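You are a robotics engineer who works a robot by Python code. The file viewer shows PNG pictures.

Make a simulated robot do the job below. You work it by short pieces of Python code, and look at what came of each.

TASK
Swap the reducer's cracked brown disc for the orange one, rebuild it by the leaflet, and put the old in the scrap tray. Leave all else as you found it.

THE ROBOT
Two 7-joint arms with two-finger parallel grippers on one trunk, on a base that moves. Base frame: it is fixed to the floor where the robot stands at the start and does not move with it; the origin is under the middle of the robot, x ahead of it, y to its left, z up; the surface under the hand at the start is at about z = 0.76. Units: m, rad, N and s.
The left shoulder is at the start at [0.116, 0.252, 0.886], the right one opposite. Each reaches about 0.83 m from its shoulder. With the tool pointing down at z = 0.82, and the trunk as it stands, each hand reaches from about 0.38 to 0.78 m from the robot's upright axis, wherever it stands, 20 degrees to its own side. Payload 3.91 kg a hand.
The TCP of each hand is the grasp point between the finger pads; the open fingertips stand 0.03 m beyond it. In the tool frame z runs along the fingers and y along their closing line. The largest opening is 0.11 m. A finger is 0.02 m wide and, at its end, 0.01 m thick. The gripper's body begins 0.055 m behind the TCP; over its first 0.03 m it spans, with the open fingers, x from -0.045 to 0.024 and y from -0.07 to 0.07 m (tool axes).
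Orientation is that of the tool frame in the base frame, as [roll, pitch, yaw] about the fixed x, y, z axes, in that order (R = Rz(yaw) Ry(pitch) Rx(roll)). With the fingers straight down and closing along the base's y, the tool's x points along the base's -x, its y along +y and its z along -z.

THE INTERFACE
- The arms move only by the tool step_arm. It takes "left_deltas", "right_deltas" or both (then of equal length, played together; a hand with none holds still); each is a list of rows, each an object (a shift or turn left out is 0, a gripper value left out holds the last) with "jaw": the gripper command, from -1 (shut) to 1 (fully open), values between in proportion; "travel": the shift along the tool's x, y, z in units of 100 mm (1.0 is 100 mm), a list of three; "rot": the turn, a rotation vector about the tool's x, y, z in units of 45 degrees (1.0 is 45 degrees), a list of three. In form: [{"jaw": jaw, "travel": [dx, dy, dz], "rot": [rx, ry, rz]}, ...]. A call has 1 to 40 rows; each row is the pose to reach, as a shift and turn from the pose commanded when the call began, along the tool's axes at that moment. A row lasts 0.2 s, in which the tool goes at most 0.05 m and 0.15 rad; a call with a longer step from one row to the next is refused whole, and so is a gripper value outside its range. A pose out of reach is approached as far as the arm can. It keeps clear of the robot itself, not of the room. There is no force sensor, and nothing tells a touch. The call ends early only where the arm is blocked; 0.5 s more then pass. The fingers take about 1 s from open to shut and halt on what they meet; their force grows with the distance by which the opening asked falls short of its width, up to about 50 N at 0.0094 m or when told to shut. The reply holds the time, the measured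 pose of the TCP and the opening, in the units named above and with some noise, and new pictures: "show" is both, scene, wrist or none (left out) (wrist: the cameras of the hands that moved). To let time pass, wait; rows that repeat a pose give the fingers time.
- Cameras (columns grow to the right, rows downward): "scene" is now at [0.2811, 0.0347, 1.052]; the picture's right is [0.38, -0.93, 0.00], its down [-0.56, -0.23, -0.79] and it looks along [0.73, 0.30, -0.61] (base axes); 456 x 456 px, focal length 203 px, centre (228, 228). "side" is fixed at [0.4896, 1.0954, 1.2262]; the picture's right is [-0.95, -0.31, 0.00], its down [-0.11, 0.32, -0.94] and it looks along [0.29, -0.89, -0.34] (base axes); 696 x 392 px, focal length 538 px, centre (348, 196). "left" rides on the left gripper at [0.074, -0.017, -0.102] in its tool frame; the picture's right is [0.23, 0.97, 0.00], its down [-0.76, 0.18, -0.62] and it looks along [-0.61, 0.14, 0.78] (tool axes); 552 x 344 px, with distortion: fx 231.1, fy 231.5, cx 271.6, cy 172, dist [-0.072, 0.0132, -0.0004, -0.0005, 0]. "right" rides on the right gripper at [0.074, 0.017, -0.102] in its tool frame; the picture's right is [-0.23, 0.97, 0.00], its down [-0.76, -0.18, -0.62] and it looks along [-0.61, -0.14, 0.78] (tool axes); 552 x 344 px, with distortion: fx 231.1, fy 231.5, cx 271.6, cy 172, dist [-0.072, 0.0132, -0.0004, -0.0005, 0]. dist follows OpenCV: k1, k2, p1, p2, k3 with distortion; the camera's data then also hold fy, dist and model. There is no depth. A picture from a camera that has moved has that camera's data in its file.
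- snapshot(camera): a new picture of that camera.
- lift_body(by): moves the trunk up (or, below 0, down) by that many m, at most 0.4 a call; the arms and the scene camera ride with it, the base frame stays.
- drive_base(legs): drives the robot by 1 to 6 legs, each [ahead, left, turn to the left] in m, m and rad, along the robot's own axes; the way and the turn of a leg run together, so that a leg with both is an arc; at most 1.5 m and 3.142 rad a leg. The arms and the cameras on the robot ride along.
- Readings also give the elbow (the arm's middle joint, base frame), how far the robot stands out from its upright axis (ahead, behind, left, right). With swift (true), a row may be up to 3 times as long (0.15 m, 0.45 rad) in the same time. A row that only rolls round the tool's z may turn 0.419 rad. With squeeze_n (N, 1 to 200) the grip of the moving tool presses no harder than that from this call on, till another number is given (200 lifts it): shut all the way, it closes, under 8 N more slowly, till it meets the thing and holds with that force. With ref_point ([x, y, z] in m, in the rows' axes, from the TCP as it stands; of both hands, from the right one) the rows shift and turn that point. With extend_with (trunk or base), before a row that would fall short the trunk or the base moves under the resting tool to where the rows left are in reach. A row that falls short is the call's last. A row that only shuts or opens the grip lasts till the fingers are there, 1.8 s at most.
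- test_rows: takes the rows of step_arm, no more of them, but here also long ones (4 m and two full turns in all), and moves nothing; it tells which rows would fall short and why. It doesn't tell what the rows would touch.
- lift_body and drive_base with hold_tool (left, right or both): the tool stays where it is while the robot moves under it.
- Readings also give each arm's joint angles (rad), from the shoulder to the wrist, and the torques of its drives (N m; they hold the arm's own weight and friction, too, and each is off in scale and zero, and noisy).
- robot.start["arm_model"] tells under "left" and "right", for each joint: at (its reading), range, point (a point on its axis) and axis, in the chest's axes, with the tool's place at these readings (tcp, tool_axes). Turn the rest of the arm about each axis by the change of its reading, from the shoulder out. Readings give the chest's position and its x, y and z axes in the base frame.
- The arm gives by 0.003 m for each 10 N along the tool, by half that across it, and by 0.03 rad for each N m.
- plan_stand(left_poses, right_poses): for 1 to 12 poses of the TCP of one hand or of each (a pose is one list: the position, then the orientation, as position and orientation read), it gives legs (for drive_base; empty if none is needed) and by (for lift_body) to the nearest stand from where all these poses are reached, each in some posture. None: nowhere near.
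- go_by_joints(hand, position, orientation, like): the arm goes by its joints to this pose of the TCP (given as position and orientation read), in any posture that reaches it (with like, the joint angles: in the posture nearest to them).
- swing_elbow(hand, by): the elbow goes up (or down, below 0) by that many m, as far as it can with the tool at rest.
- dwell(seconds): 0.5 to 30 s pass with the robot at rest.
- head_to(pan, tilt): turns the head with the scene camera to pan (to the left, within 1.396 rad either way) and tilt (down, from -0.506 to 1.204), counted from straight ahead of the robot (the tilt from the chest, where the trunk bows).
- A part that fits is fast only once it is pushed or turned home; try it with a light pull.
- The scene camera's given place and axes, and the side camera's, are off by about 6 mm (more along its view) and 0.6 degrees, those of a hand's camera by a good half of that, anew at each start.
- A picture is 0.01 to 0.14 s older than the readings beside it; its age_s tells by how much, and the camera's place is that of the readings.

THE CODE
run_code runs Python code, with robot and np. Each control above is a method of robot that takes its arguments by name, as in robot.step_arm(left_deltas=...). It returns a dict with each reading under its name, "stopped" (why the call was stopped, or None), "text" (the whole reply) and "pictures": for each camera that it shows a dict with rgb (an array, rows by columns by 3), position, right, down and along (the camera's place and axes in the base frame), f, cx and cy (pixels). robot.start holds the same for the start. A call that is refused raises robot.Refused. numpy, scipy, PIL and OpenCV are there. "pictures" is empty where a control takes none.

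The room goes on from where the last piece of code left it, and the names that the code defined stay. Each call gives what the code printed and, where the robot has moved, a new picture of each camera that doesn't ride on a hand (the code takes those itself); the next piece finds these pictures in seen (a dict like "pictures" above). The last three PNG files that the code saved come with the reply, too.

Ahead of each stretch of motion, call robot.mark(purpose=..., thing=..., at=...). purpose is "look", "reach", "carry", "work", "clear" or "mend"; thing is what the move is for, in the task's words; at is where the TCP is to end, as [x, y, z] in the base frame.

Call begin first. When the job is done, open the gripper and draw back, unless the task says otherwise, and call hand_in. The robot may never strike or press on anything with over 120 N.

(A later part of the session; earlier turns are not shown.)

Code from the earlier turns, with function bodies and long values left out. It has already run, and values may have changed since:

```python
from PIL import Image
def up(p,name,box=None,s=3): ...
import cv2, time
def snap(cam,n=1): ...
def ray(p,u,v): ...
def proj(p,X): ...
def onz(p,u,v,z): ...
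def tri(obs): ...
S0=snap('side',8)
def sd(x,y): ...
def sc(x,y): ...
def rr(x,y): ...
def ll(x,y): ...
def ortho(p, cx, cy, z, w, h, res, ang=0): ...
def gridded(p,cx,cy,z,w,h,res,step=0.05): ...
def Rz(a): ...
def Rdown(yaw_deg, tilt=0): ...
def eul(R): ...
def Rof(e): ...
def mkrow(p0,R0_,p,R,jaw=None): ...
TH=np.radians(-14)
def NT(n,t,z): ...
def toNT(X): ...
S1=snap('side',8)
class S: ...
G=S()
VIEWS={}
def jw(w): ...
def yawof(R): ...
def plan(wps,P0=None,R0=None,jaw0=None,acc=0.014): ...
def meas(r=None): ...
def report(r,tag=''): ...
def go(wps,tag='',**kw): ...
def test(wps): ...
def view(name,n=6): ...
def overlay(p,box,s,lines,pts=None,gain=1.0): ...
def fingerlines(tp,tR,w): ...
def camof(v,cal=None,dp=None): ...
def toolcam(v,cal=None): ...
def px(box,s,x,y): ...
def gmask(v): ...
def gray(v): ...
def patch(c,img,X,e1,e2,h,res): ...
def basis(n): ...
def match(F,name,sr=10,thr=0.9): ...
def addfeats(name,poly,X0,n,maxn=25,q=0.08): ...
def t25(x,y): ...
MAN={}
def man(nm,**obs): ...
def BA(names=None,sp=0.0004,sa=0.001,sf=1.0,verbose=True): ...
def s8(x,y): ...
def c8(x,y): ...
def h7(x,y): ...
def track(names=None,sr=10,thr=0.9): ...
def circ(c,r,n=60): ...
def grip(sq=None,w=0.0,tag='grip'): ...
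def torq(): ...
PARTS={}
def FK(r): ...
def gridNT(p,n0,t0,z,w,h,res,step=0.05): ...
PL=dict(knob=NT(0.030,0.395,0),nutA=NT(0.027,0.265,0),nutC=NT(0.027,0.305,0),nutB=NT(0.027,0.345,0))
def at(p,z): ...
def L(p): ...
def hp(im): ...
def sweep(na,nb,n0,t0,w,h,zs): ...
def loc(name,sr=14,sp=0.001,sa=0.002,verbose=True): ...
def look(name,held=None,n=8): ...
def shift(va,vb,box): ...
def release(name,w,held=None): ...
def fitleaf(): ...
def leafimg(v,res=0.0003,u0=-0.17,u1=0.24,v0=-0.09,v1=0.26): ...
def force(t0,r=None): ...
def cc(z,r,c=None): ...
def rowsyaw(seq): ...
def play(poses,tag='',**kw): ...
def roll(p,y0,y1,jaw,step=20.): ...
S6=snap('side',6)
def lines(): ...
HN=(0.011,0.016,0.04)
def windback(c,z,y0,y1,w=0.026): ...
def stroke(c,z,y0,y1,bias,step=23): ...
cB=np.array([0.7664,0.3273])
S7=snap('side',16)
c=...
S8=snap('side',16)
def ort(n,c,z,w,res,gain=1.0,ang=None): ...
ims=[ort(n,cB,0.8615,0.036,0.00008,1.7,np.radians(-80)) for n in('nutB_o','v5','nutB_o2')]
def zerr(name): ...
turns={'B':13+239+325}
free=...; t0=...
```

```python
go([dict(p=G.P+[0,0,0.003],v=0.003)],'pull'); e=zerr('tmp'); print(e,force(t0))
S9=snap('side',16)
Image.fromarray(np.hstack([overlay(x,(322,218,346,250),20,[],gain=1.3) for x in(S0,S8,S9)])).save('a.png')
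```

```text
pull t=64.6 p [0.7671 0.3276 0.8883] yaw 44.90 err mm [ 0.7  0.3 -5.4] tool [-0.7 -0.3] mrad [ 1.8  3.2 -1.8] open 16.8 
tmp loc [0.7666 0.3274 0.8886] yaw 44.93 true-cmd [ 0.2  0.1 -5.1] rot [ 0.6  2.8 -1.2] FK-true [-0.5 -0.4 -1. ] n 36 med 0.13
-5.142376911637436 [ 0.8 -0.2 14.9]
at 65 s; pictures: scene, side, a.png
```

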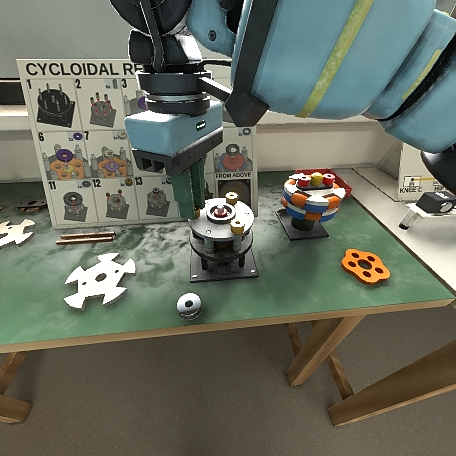

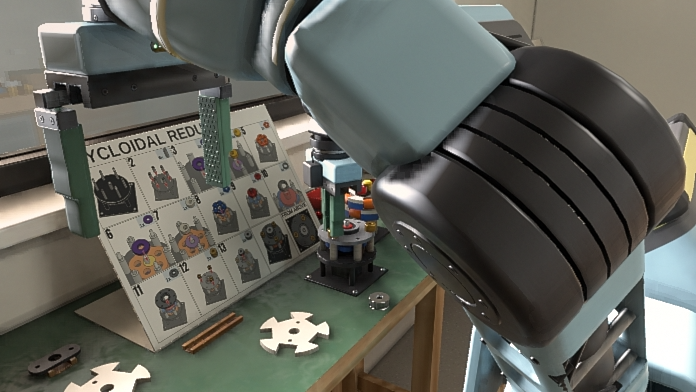

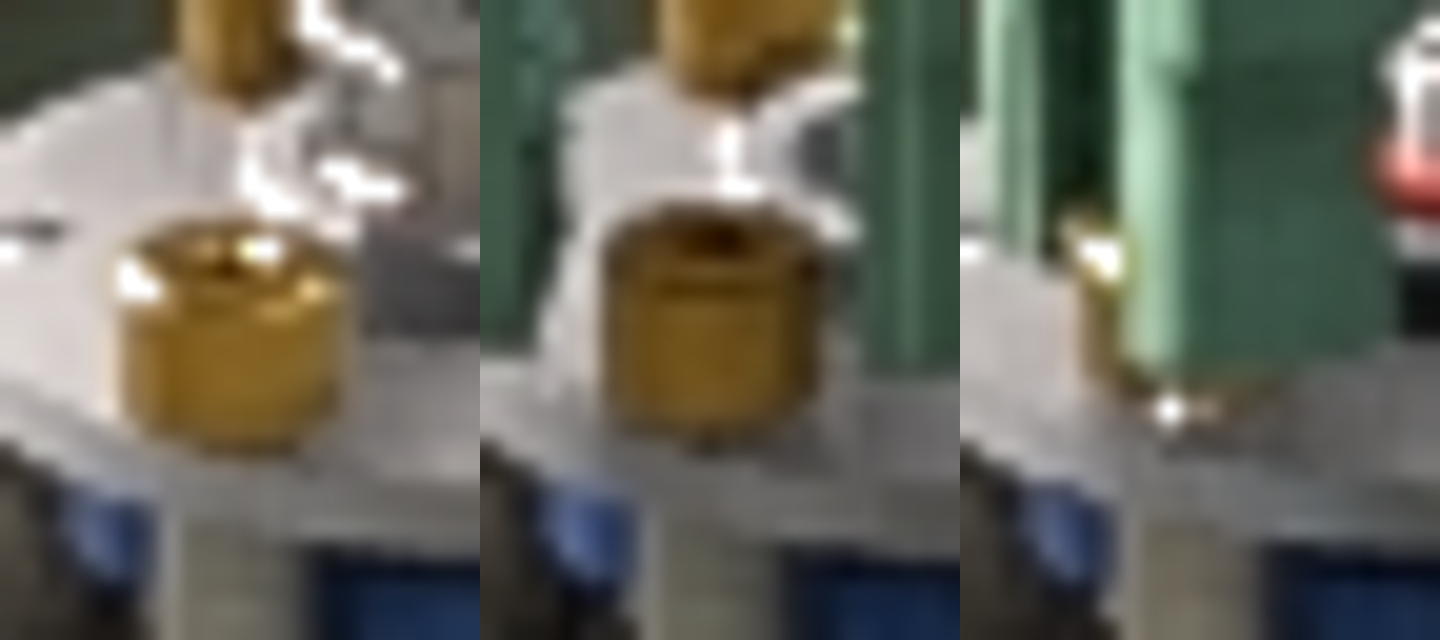

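```python
def nutpx(v):
    a=v['rgb'].astype(float); y=(a[...,0]-a[...,2])/(a.sum(-1)+10)
    pr=y[108:168,267:274].mean(1); th=0.17
    i=np.argmax(pr>th); k=len(pr)-1-np.argmax(pr[::-1]>th)
    return round(108+i-(pr[i]-th)/(pr[i]-pr[i-1]),2),round(108+k+(pr[k]-th)/(pr[k]-pr[min(k+1,len(pr)-1)]+1e-9),2)
def unscrew(name,c,y0,y1,nmax,first=False,z=0.8873,bias=0.0037):
    for k in range(nmax):
        if not(first and k==0): windback(c,z,y1,y0)
        grip(35); t0=torq()
        stroke(c,z,y0,y1,bias,23.8); turns[name]=turns.get(name,0)+y1-y0
        e=zerr('tmp'); print('== turns %.2f'%(turns[name]/360),'zerr %.1f'%e,force(t0),nutpx(VIEWS['tmp']))
        if e>-0.9: return True
    return False
go([dict(p=at(cB,0.889),v=0.006)],'ease')
print(unscrew('B',cB,-288,46,2))
S9=snap('side',16)
Image.fromarray(np.hstack([overlay(x,(322,218,346,250),20,[],gain=1.3) for x in(S0,S8,S9)])).save('a.png')
up(VIEWS['tmp'],'b.png',(200,70,350,200),6)
```

```text
ease t=65.0 p [0.767  0.3276 0.8883] yaw 44.90 err mm [ 0.6  0.3 -0.7] tool [-0.6 -0.2] mrad [ 1.1  1.1 -1.8] open 16.8 
wind back t=69.2 p [0.7657 0.3272 0.8876] yaw 71.65 err mm [-0.7 -0.1  0.3] tool [0.3 0.6] mrad [-1.8 -2.2 -6. ] open 25.9 
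grip t=70.2 p [0.7657 0.3272 0.8877] yaw 71.77 err mm [-0.7 -0.1  0.4] tool [0.3 0.6] mrad [-1.8 -2.2 -4. ] open 18.0 
turn t=74.1 p [0.7656 0.3265 0.8885] yaw 46.10 err mm [-0.8 -0.8 -2.5] tool [1.1 0. ] mrad [0.4 3.3 1.7] open 18.0 
tmp loc [0.7666 0.3276 0.8892] yaw 46.02 true-cmd [ 0.2  0.3 -1.8] rot [0.7 2.3 0.4] FK-true [-0.6 -0.   1. ] n 37 med 0.13
== turns 4.36 zerr -1.8 [-0.9  0.8  2.3] (np.float64(121.52), np.float64(154.0))
wind back t=78.4 p [0.7659 0.3265 0.8863] yaw 71.71 err mm [-0.5 -0.8 -1. ] tool [0.9 0.2] mrad [-3.3 -0.6 -5. ] open 26.2 
grip t=79.4 p [0.7657 0.3266 0.8864] yaw 72.23 err mm [-0.7 -0.7 -0.9] tool [0.9 0.4] mrad [-1.4 -1.2  4. ] open 17.3 
turn t=83.2 p [0.7663 0.3265 0.8903] yaw 45.93 err mm [-0.1 -0.8 -0.7] tool [ 0.6 -0.5] mrad [ 3.9  2.6 -1.3] open 17.3 
tmp loc [0.7661 0.3273 0.8904] yaw 45.97 true-cmd [-0.3 -0.  -0.6] rot [ 3.9  2.1 -0.6] FK-true [ 0.4  0.2 -2.2] n 36 med 0.11
== turns 5.29 zerr -0.6 [-0.9  1.4  0.6] (np.float64(122.78), np.float64(155.65))
True
at 83 s; pictures: scene, side, a.png, b.png
```

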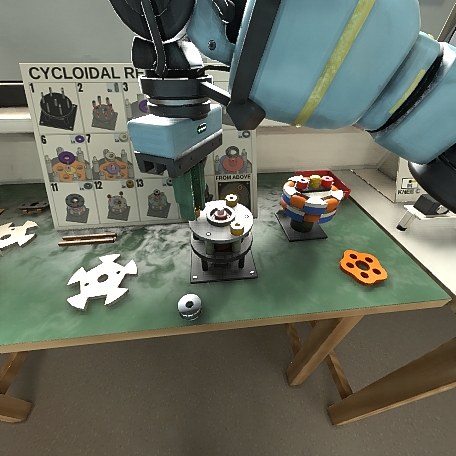

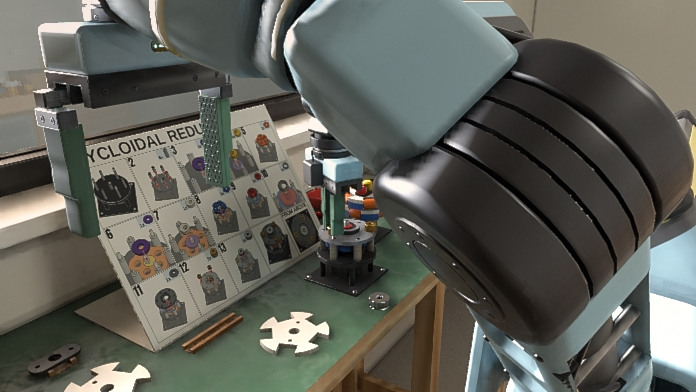

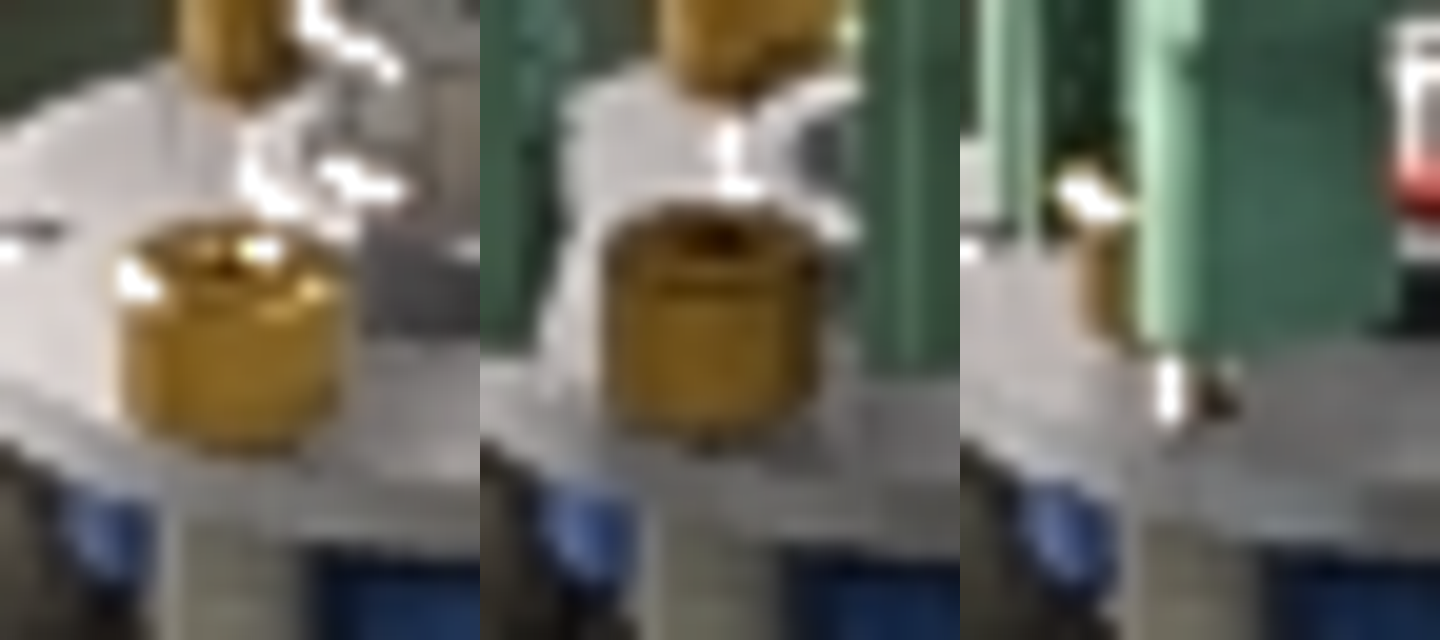

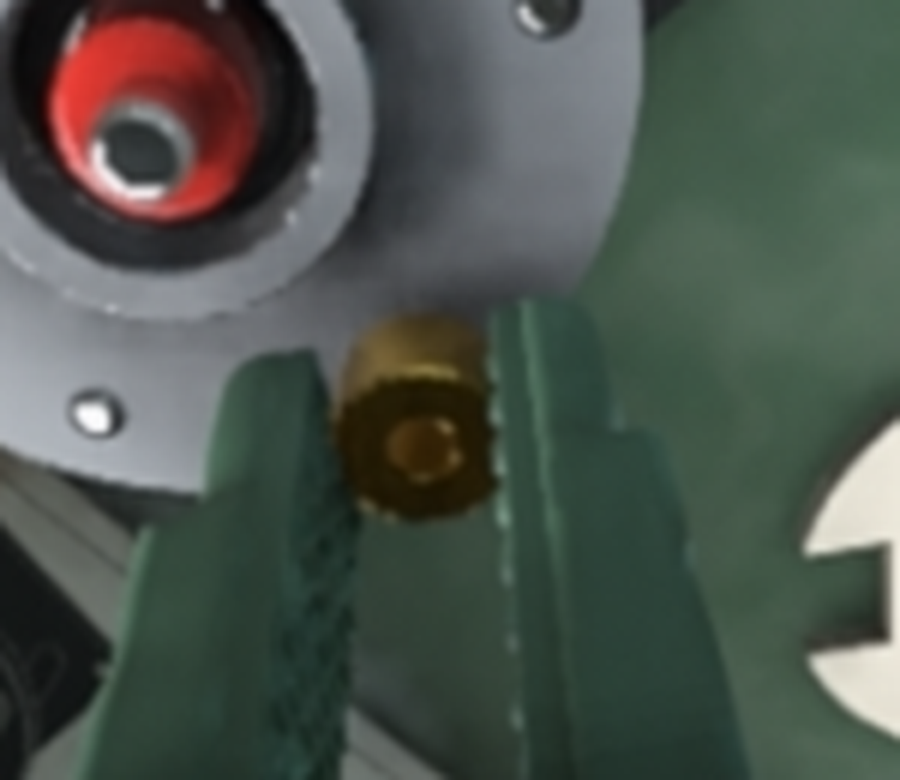

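```python
robot.mark(purpose='carry',thing='brass nut',at=L(at(PL['nutB'],0.7935)))
go([dict(p=G.P+[0,0,0.006],v=0.004)],'lift'); v=look('nutB_f',HN,8); e=(camof(v)['tp2'][2]-G.P[2])*1000; print(e,force(t0),nutpx(v))
if e>-1.5:
    go([dict(p=at(G.P,0.915),v=0.02,r=0.006),dict(p=at(PL['nutB'],0.915),yaw=-14,r=0.02,v=0.035),dict(p=at(PL['nutB'],0.805),v=0.035),dict(p=at(PL['nutB'],0.7935),v=0.006)],'nut down')
    v2=look('nutB_d',HN,8); print(nutpx(v2),torq())
    Image.fromarray(np.hstack([overlay(x,(230,90,315,190),8,[],gain=1.5) for x in(v,v2)])).save('a.png')
    up(snap('side',8),'b.png',(310,200,390,260),14)
```

```text
lift t=84.0 p [0.7658 0.3281 0.8952] yaw 45.87 err mm [-0.6  0.8 -1.8] tool [-0.2  1. ] mrad [ 3.2  3.3 -2.3] open 17.3 
nutB_f loc [0.766  0.3272 0.8963] yaw 45.75 true-cmd [-0.4 -0.1 -0.7] rot [ 3.4  2.7 -4.4] FK-true [ 0.1  0.2 -1.6] n 40 med 0.12
-0.7134216845384733 [-1.5  0.5  2.4] (np.float64(122.68), np.float64(155.6))
nut down t=87.6 p [0.6626 0.3182 0.7939] yaw -13.67 err mm [-0.1  1.   0.4] tool [0.3 0.9] mrad [-4.2 -2.1  5.7] open 17.3 
nutB_d loc [0.6625 0.3168 0.7944] yaw -13.66 true-cmd [-0.2 -0.4  0.9] rot [-3.9 -3.7  5.9] FK-true [ 0.2  2.  -1. ] n 16 med 0.19
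(np.float64(122.99), np.float64(156.58)) [17.67 -0.58  7.54 -0.22  0.11  0.35  0.05]
at 88 s; pictures: scene, side, a.png, b.png
```

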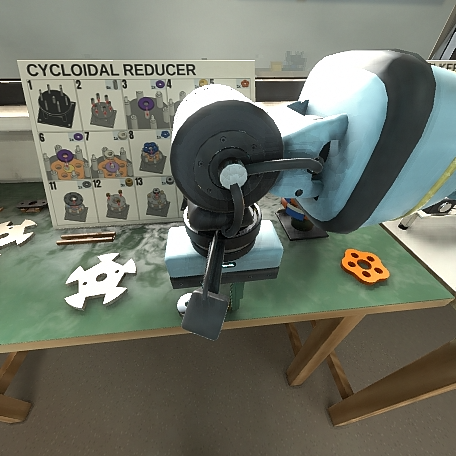

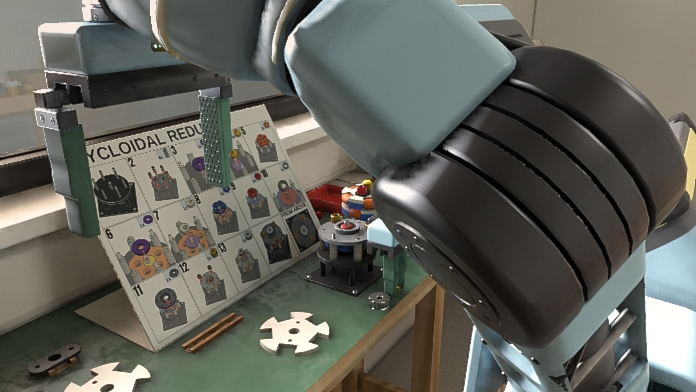

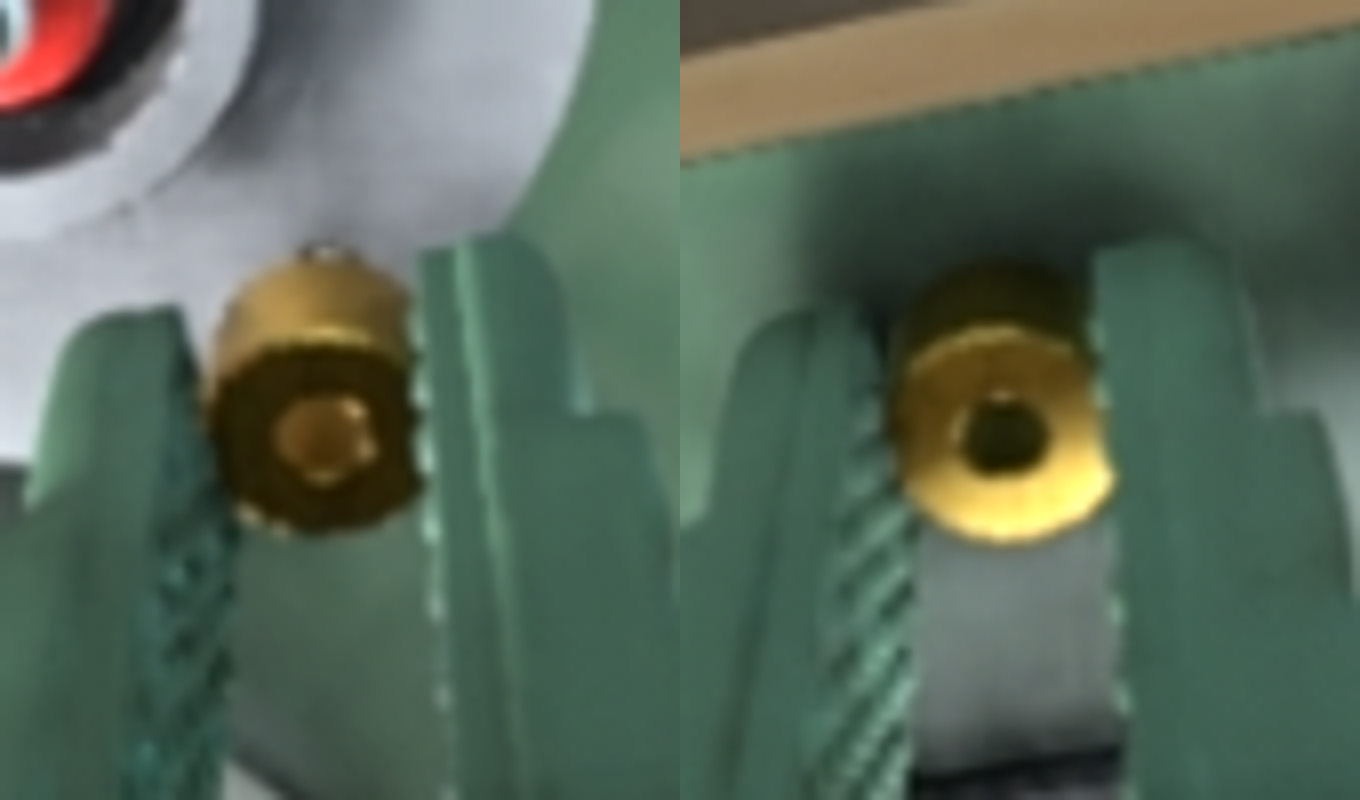

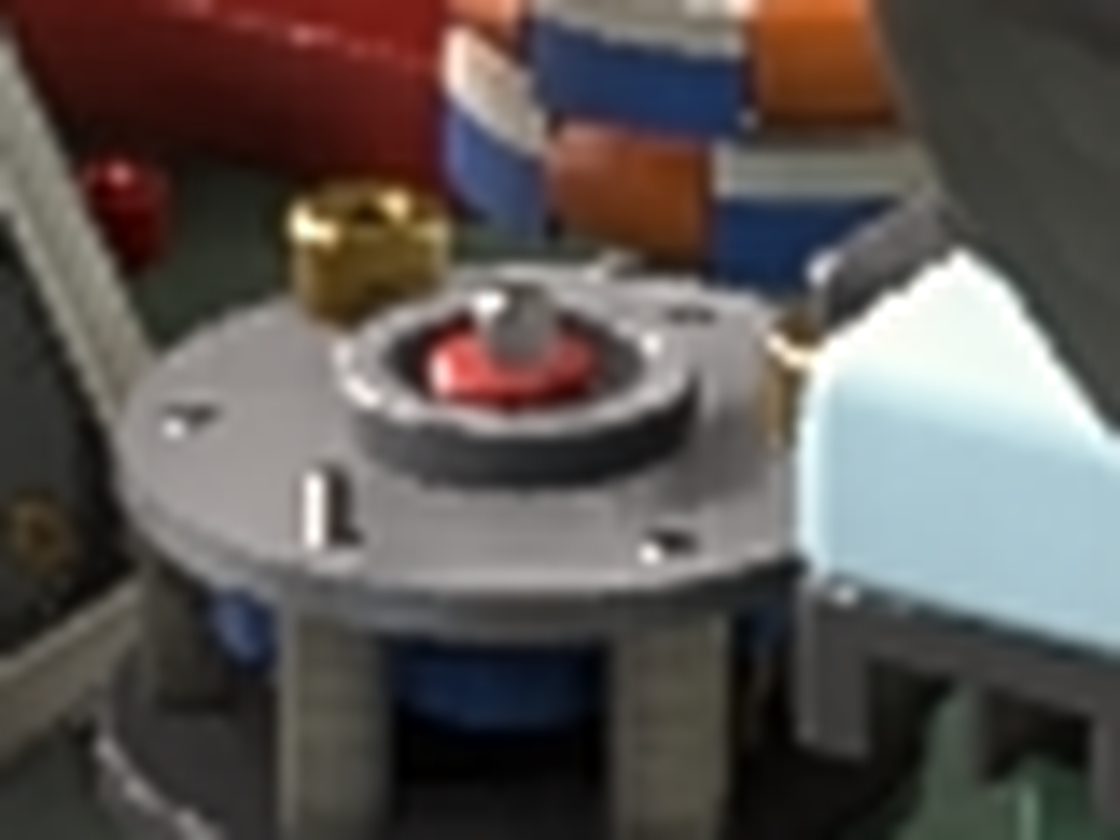

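```python
PARTS['nutB']['in']='nutB_f'
v=release('nutB',0.028,HN); print(nutpx(v))
cA=MAN['nutA']['X'][:2].copy();cC=MAN['nutC']['X'][:2].copy();print(cA,cC)
robot.mark(purpose='reach',thing='brass nut',at=L(at(cA,0.887)))
w=[dict(p=at(G.P,0.81),v=0.02),dict(p=at(G.P,0.905),r=0.015),dict(p=at(cA,0.905),yaw=-135,w=0.029,r=0.006),dict(p=at(cA,0.889),v=0.012)]
test(w); go(w,'at A')
v=look('nutA_o',HN)
up(v,'a.png',None,2.5)
c=camof(v)
Image.fromarray(overlay(c,(215,80,325,190),8,[cc(.8615,.0095,cA)],gain=1.4)).save('b.png')
```

```text
release t=88.1 p [0.6626 0.3181 0.7938] yaw -14.19 err mm [-0.1  0.9  0.3] tool [0.3 0.8] mrad [-1.8 -0.6 -3.2] open 28.3 
nutB_r loc [0.6625 0.3167 0.7944] yaw -14.14 true-cmd [-0.1 -0.6  0.9] rot [-2.7 -1.8 -2.4] FK-true [-0.1  2.3 -1.2] n 15 med 0.14
(np.float64(123.09), np.float64(156.65))
[0.718  0.2781] [0.7848 0.2609]
22 every row is in reach
at A t=92.9 p [0.7183 0.2793 0.8888] yaw -134.97 err mm [ 0.3  1.2 -0.2] tool [ 1.  -0.6] mrad [1.8 3.2 0.6] open 28.3 
few features 2
nutA_o loc [0.7183 0.2793 0.8888] yaw -134.97 true-cmd [ 0.3  1.2 -0.2] rot [1.8 3.2 0.6] FK-true [0.4 0.6 1.1] n 2 med -1.00
at 93 s; pictures: scene, side, a.png, b.png
```

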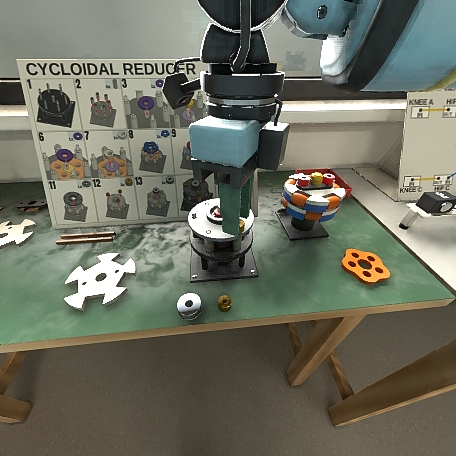

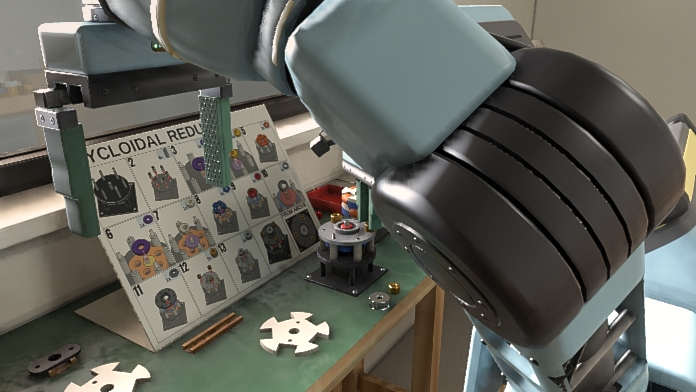

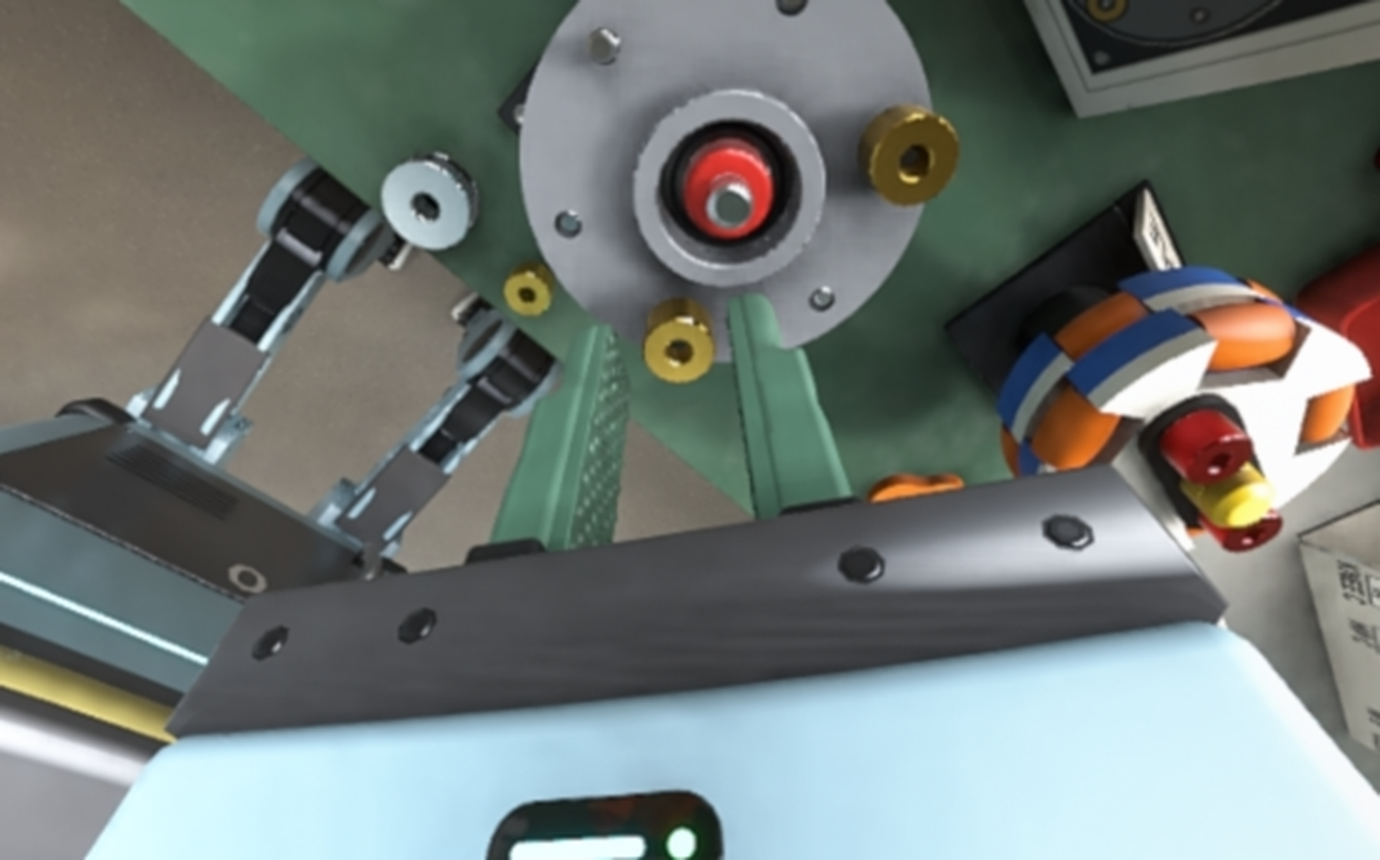

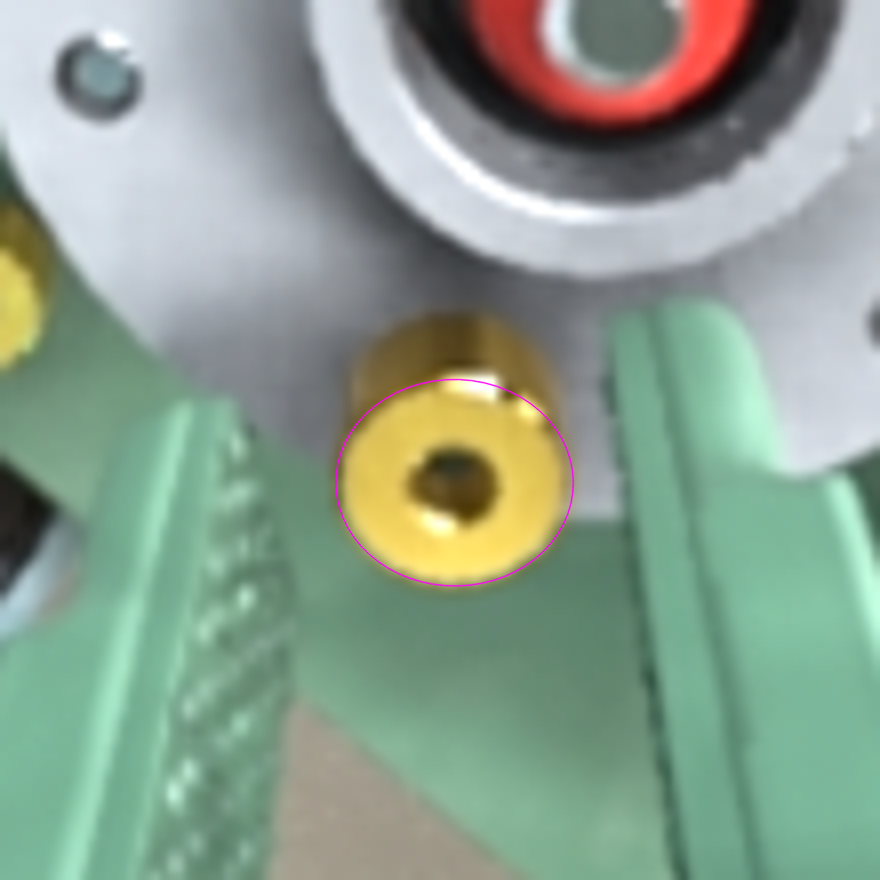

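```python
robot.mark(purpose='work',thing='brass nut',at=L(at(cA,0.891)))
go([dict(p=[0.7178,0.2773,0.8869],v=0.003)],'adj')
grip(35);t0=torq(); v=look('nutA_g',HN,4); print(nutpx(v))
stroke(cA,0.8869,-135,55,0.002,23.8); turns['A']=190
e=zerr('tmp'); print('== zerr %.1f'%e,force(t0),nutpx(VIEWS['tmp']),G.last['right_joint angles'])
free=unscrew('A',cA,-279,55,2,z=0.8872,bias=0.003)
print(G.last['right_joint angles'])
up(VIEWS['tmp'],'a.png',None,2.5)
```

```text
adj t=93.6 p [0.7183 0.2783 0.8864] yaw -134.97 err mm [ 0.5  1.  -0.5] tool [ 1.1 -0.4] mrad [0.4 4.7 0.6] open 28.3 
grip t=94.5 p [0.7183 0.2782 0.8863] yaw -134.97 err mm [ 0.5  0.9 -0.6] tool [ 1.  -0.3] mrad [0.4 4.7 0.6] open 17.1 
few features 2
nutA_g loc [0.7183 0.2782 0.8863] yaw -134.97 true-cmd [ 0.5  0.9 -0.6] rot [0.4 4.7 0.6] FK-true [0.2 1.5 1. ] n 2 med -1.00
(np.float64(120.97), np.float64(153.63))
turn t=97.0 p [0.7166 0.2784 0.8869] yaw 55.10 err mm [-1.4  0.3 -2. ] tool [0.6 1.3] mrad [-5.4  4.5  1.7] open 16.6 
tmp loc [0.7168 0.277  0.8871] yaw 55.06 true-cmd [-1.2 -1.1 -1.8] rot [-6.1  4.2  1. ] FK-true [0.2 1.9 0.1] n 7 med 0.20
== zerr -1.8 [4.9 4.5 2.8] (np.float64(121.04), np.float64(154.13)) [2.539, 0.304, -1.288, 1.639, -1.304, 1.906, -2.951]
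wind back t=101.2 p [0.7171 0.2777 0.888 ] yaw 81.05 err mm [-0.9 -0.4  0.8] tool [0.6 0.8] mrad [-1.4 -2.4  0.9] open 25.5 
grip t=102.1 p [0.7172 0.2777 0.8879] yaw 80.94 err mm [-0.8 -0.4  0.7] tool [0.5 0.7] mrad [-3.1 -0.1 -1.1] open 17.6 
turn t=105.9 p [0.718  0.2779 0.8881] yaw 55.04 err mm [ 0.  -0.2 -2.1] tool [ 0.2 -0.1] mrad [-0.3 -0.5  0.7] open 17.6 
tmp loc [0.7178 0.2779 0.8885] yaw 55.03 true-cmd [-0.2 -0.3 -1.7] rot [-0.1 -0.7  0.5] FK-true [-0.6  2.1  0. ] n 7 med 0.07
== turns 1.46 zerr -1.7 [-0.4 -2.9  3.3] (np.float64(119.21), np.float64(151.96))
wind back t=110.2 p [0.7181 0.2777 0.8871] yaw 80.71 err mm [ 0.1 -0.4 -0.1] tool [ 0.4 -0.2] mrad [ 0.3  1.6 -5.1] open 25.7 
grip t=111.4 p [0.7178 0.2777 0.8871] yaw 81.11 err mm [-0.2 -0.4 -0.1] tool [0.5 0.1] mrad [2.5 3.2 1.9] open 17.2 
turn t=115.3 p [0.7172 0.2772 0.888 ] yaw 54.98 err mm [-0.8 -0.9 -2.2] tool [1.2 0.1] mrad [ 0.2  0.3 -0.3] open 16.7 
tmp loc [0.7174 0.2777 0.8891] yaw 55.00 true-cmd [-0.6 -0.5 -1.1] rot [ 0.3 -0.5  0.1] FK-true [-0.5  0.4 -0.2] n 8 med 0.15
== turns 2.38 zerr -1.1 [-1.9  3.5  4.8] (np.float64(119.88), np.float64(152.97))
[2.571, 0.314, -1.321, 1.642, -1.281, 1.874, -2.957]
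at 115 s; pictures: scene, side, a.png
```

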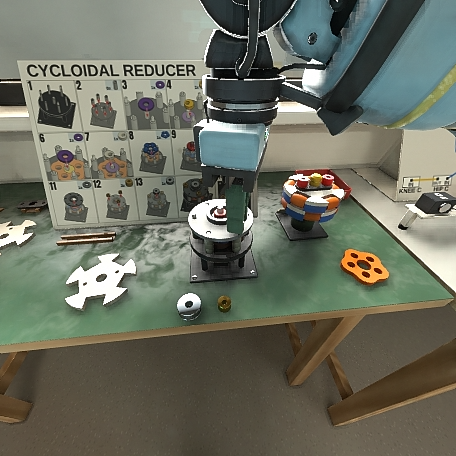

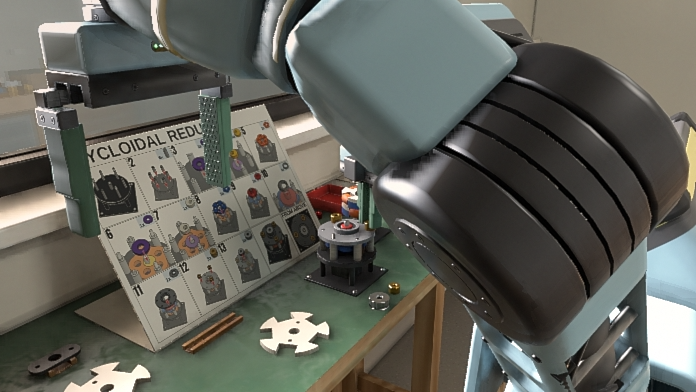

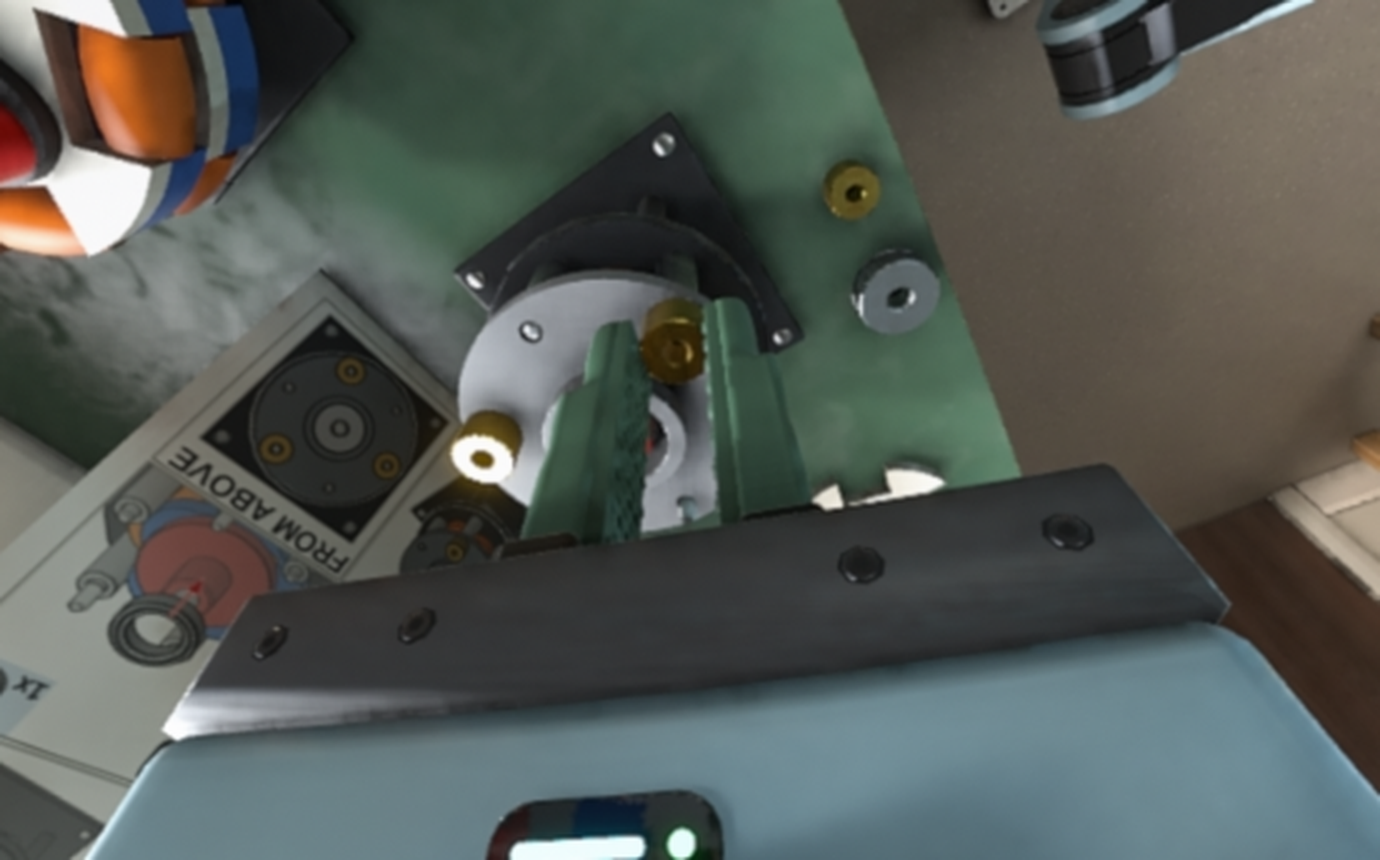

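```python
def lifttest(name):
    go([dict(p=G.P+[0,0,0.004],v=0.004)],'lift'); v=look(name,HN,8); e=(camof(v)['tp2'][2]-G.P[2])*1000; print('lift err',e,nutpx(v)); return e>-2.0
free=unscrew('A',cA,-279,55,3,z=0.8872,bias=0.0042)
print(free)
if free: print(lifttest('nutA_f'))
up(VIEWS['tmp'],'a.png',(200,70,350,200),6)
```

```text
wind back t=119.6 p [0.7171 0.2788 0.8866] yaw 80.65 err mm [-0.9  0.7 -0.6] tool [-0.5  1. ] mrad [-0.9 -5.5 -6.1] open 25.9 
grip t=120.3 p [0.7174 0.2787 0.8867] yaw 80.94 err mm [-0.6  0.6 -0.5] tool [-0.5  0.7] mrad [ 1.4  2.4 -1.1] open 17.8 
turn t=124.3 p [0.718  0.2781 0.8886] yaw 55.32 err mm [ 0.  -0.  -2.8] tool [ 0. -0.] mrad [0.1 1.9 5.7] open 17.7 
tmp loc [0.7172 0.278  0.8887] yaw 55.33 true-cmd [-0.8 -0.1 -2.7] rot [-0.1  2.   5.8] FK-true [ 0.1 -0.  -1.2] n 9 med 0.20
== turns 3.31 zerr -2.7 [1.  0.6 9.9] (np.float64(120.33), np.float64(153.88))
wind back t=128.5 p [0.7176 0.2785 0.8867] yaw 80.94 err mm [-0.4  0.4 -0.5] tool [-0.3  0.4] mrad [-2.2 -1.3 -1.1] open 25.7 
grip t=129.5 p [0.7172 0.2787 0.8867] yaw 80.94 err mm [-0.8  0.6 -0.5] tool [-0.4  0.9] mrad [-1.9  0.9 -1.1] open 17.8 
turn t=133.4 p [0.719  0.2784 0.8908] yaw 54.98 err mm [ 1.   0.3 -0.6] tool [-0.8 -0.7] mrad [ 0.5 -1.1 -0.3] open 17.8 
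tmp loc [0.7178 0.2781 0.8918] yaw 54.98 true-cmd [-0.2  0.   0.4] rot [ 1.1 -0.6 -0.3] FK-true [-0.7 -0.3 -1.4] n 9 med 0.19
== turns 4.24 zerr 0.4 [-1.   0.3 -0.2] (np.float64(121.97), np.float64(154.84))
True
lift t=134.0 p [0.7176 0.2786 0.8942] yaw 54.92 err mm [-0.4  0.5 -1.2] tool [-0.2  0.6] mrad [ 0.5 -1.1 -1.3] open 17.8 
nutA_f loc [0.7174 0.2782 0.8956] yaw 54.90 true-cmd [-0.6  0.1  0.2] rot [ 0.9 -1.4 -1.8] FK-true [-0.5 -0.6 -1.1] n 11 med 0.18
lift err 0.1620195900287058 (np.float64(121.99), np.float64(154.55))
True
at 134 s; pictures: scene, side, a.png
```

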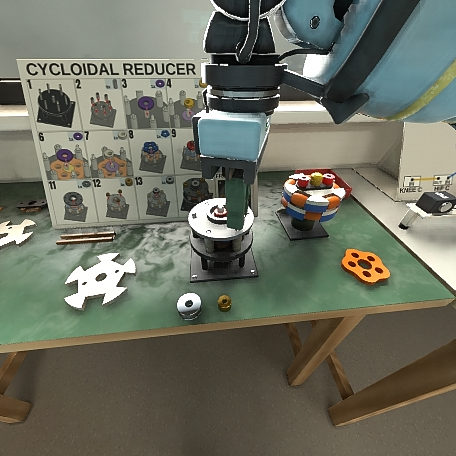

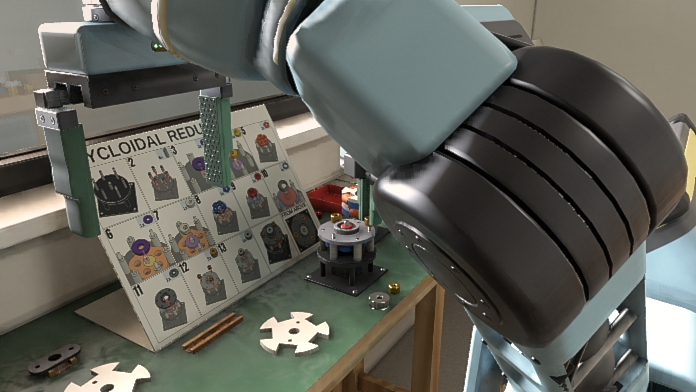

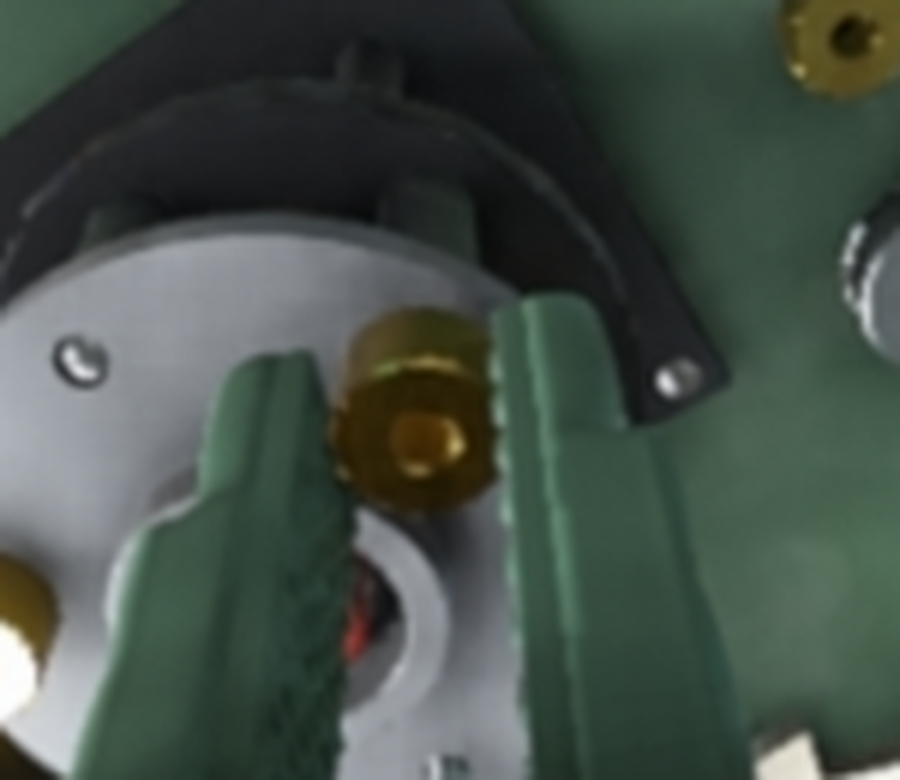

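```python
PL['nutA'],PL['nutC']=NT(0.027,0.305,0),NT(0.027,0.268,0)
PARTS['nutA']={'label':'brass nut','in':'nutA_f'}
robot.mark(purpose='carry',thing='brass nut',at=L(at(PL['nutA'],0.7943)))
go([dict(p=at(G.P,0.912),v=0.02,r=0.006),dict(p=at(PL['nutA'],0.912),yaw=-14,r=0.015,v=0.035),dict(p=at(PL['nutA'],0.805),v=0.035),dict(p=at(PL['nutA'],0.7943),v=0.006)],'nut down')
v2=look('nutA_d',HN,6); print(nutpx(v2),torq())
v3=release('nutA',0.028,HN); print(nutpx(v3))
robot.mark(purpose='reach',thing='brass nut',at=L(at(cC,0.887)))
w=[dict(p=at(G.P,0.81),v=0.02),dict(p=at(G.P,0.912),r=0.015),dict(p=at(cC,0.912),yaw=-150,w=0.029,r=0.008),dict(p=at(cC,0.889),v=0.012)]
test(w); go(w,'at C')
v=look('nutC_o',HN)
up(v,'a.png',None,2.5)
c=camof(v)
Image.fromarray(np.hstack([overlay(v3,(215,80,325,190),6,[],gain=1.4),overlay(c,(215,80,325,190),6,[cc(.8615,.0095,cC)],gain=1.4)])).save('b.png')
```

```text
nut down t=137.5 p [0.6499 0.2789 0.795 ] yaw -14.13 err mm [-3.1  0.5  0.7] tool [ 3.1 -0.3] mrad [-2.5  0.6 -2.2] open 17.8 
nutA_d loc [0.6493 0.2773 0.7961] yaw -14.25 true-cmd [-3.7 -1.1  1.8] rot [-1.  -1.2 -4.4] FK-true [ 1.6  1.6 -0.8] n 5 med 0.41
(np.float64(121.46), np.float64(154.18)) [17.22 -1.19  7.29  0.23 -0.09  0.21  0.14]
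release t=138.0 p [0.6498 0.2787 0.7939] yaw -14.13 err mm [-3.2  0.3 -0.4] tool [ 3.2 -0.5] mrad [-2.5  0.6 -2.2] open 27.6 
nutA_r loc [0.6494 0.2774 0.795 ] yaw -14.25 true-cmd [-3.6 -1.   0.7] rot [-1.  -1.3 -4.3] FK-true [ 1.6  1.6 -1.3] n 5 med 0.31
(np.float64(122.06), np.float64(154.76))
25 every row is in reach
at C t=143.4 p [0.7862 0.2609 0.8866] yaw -149.86 err mm [ 1.4  0.  -2.4] tool [1.2 0.7] mrad [-1.   2.9  2.4] open 27.6 
nutC_o loc [0.7861 0.2609 0.8877] yaw -149.88 true-cmd [ 1.3  0.1 -1.3] rot [-1.1  3.2  2. ] FK-true [-0.5  0.6 -1.7] n 13 med 0.19
at 143 s; pictures: scene, side, a.png, b.png
```

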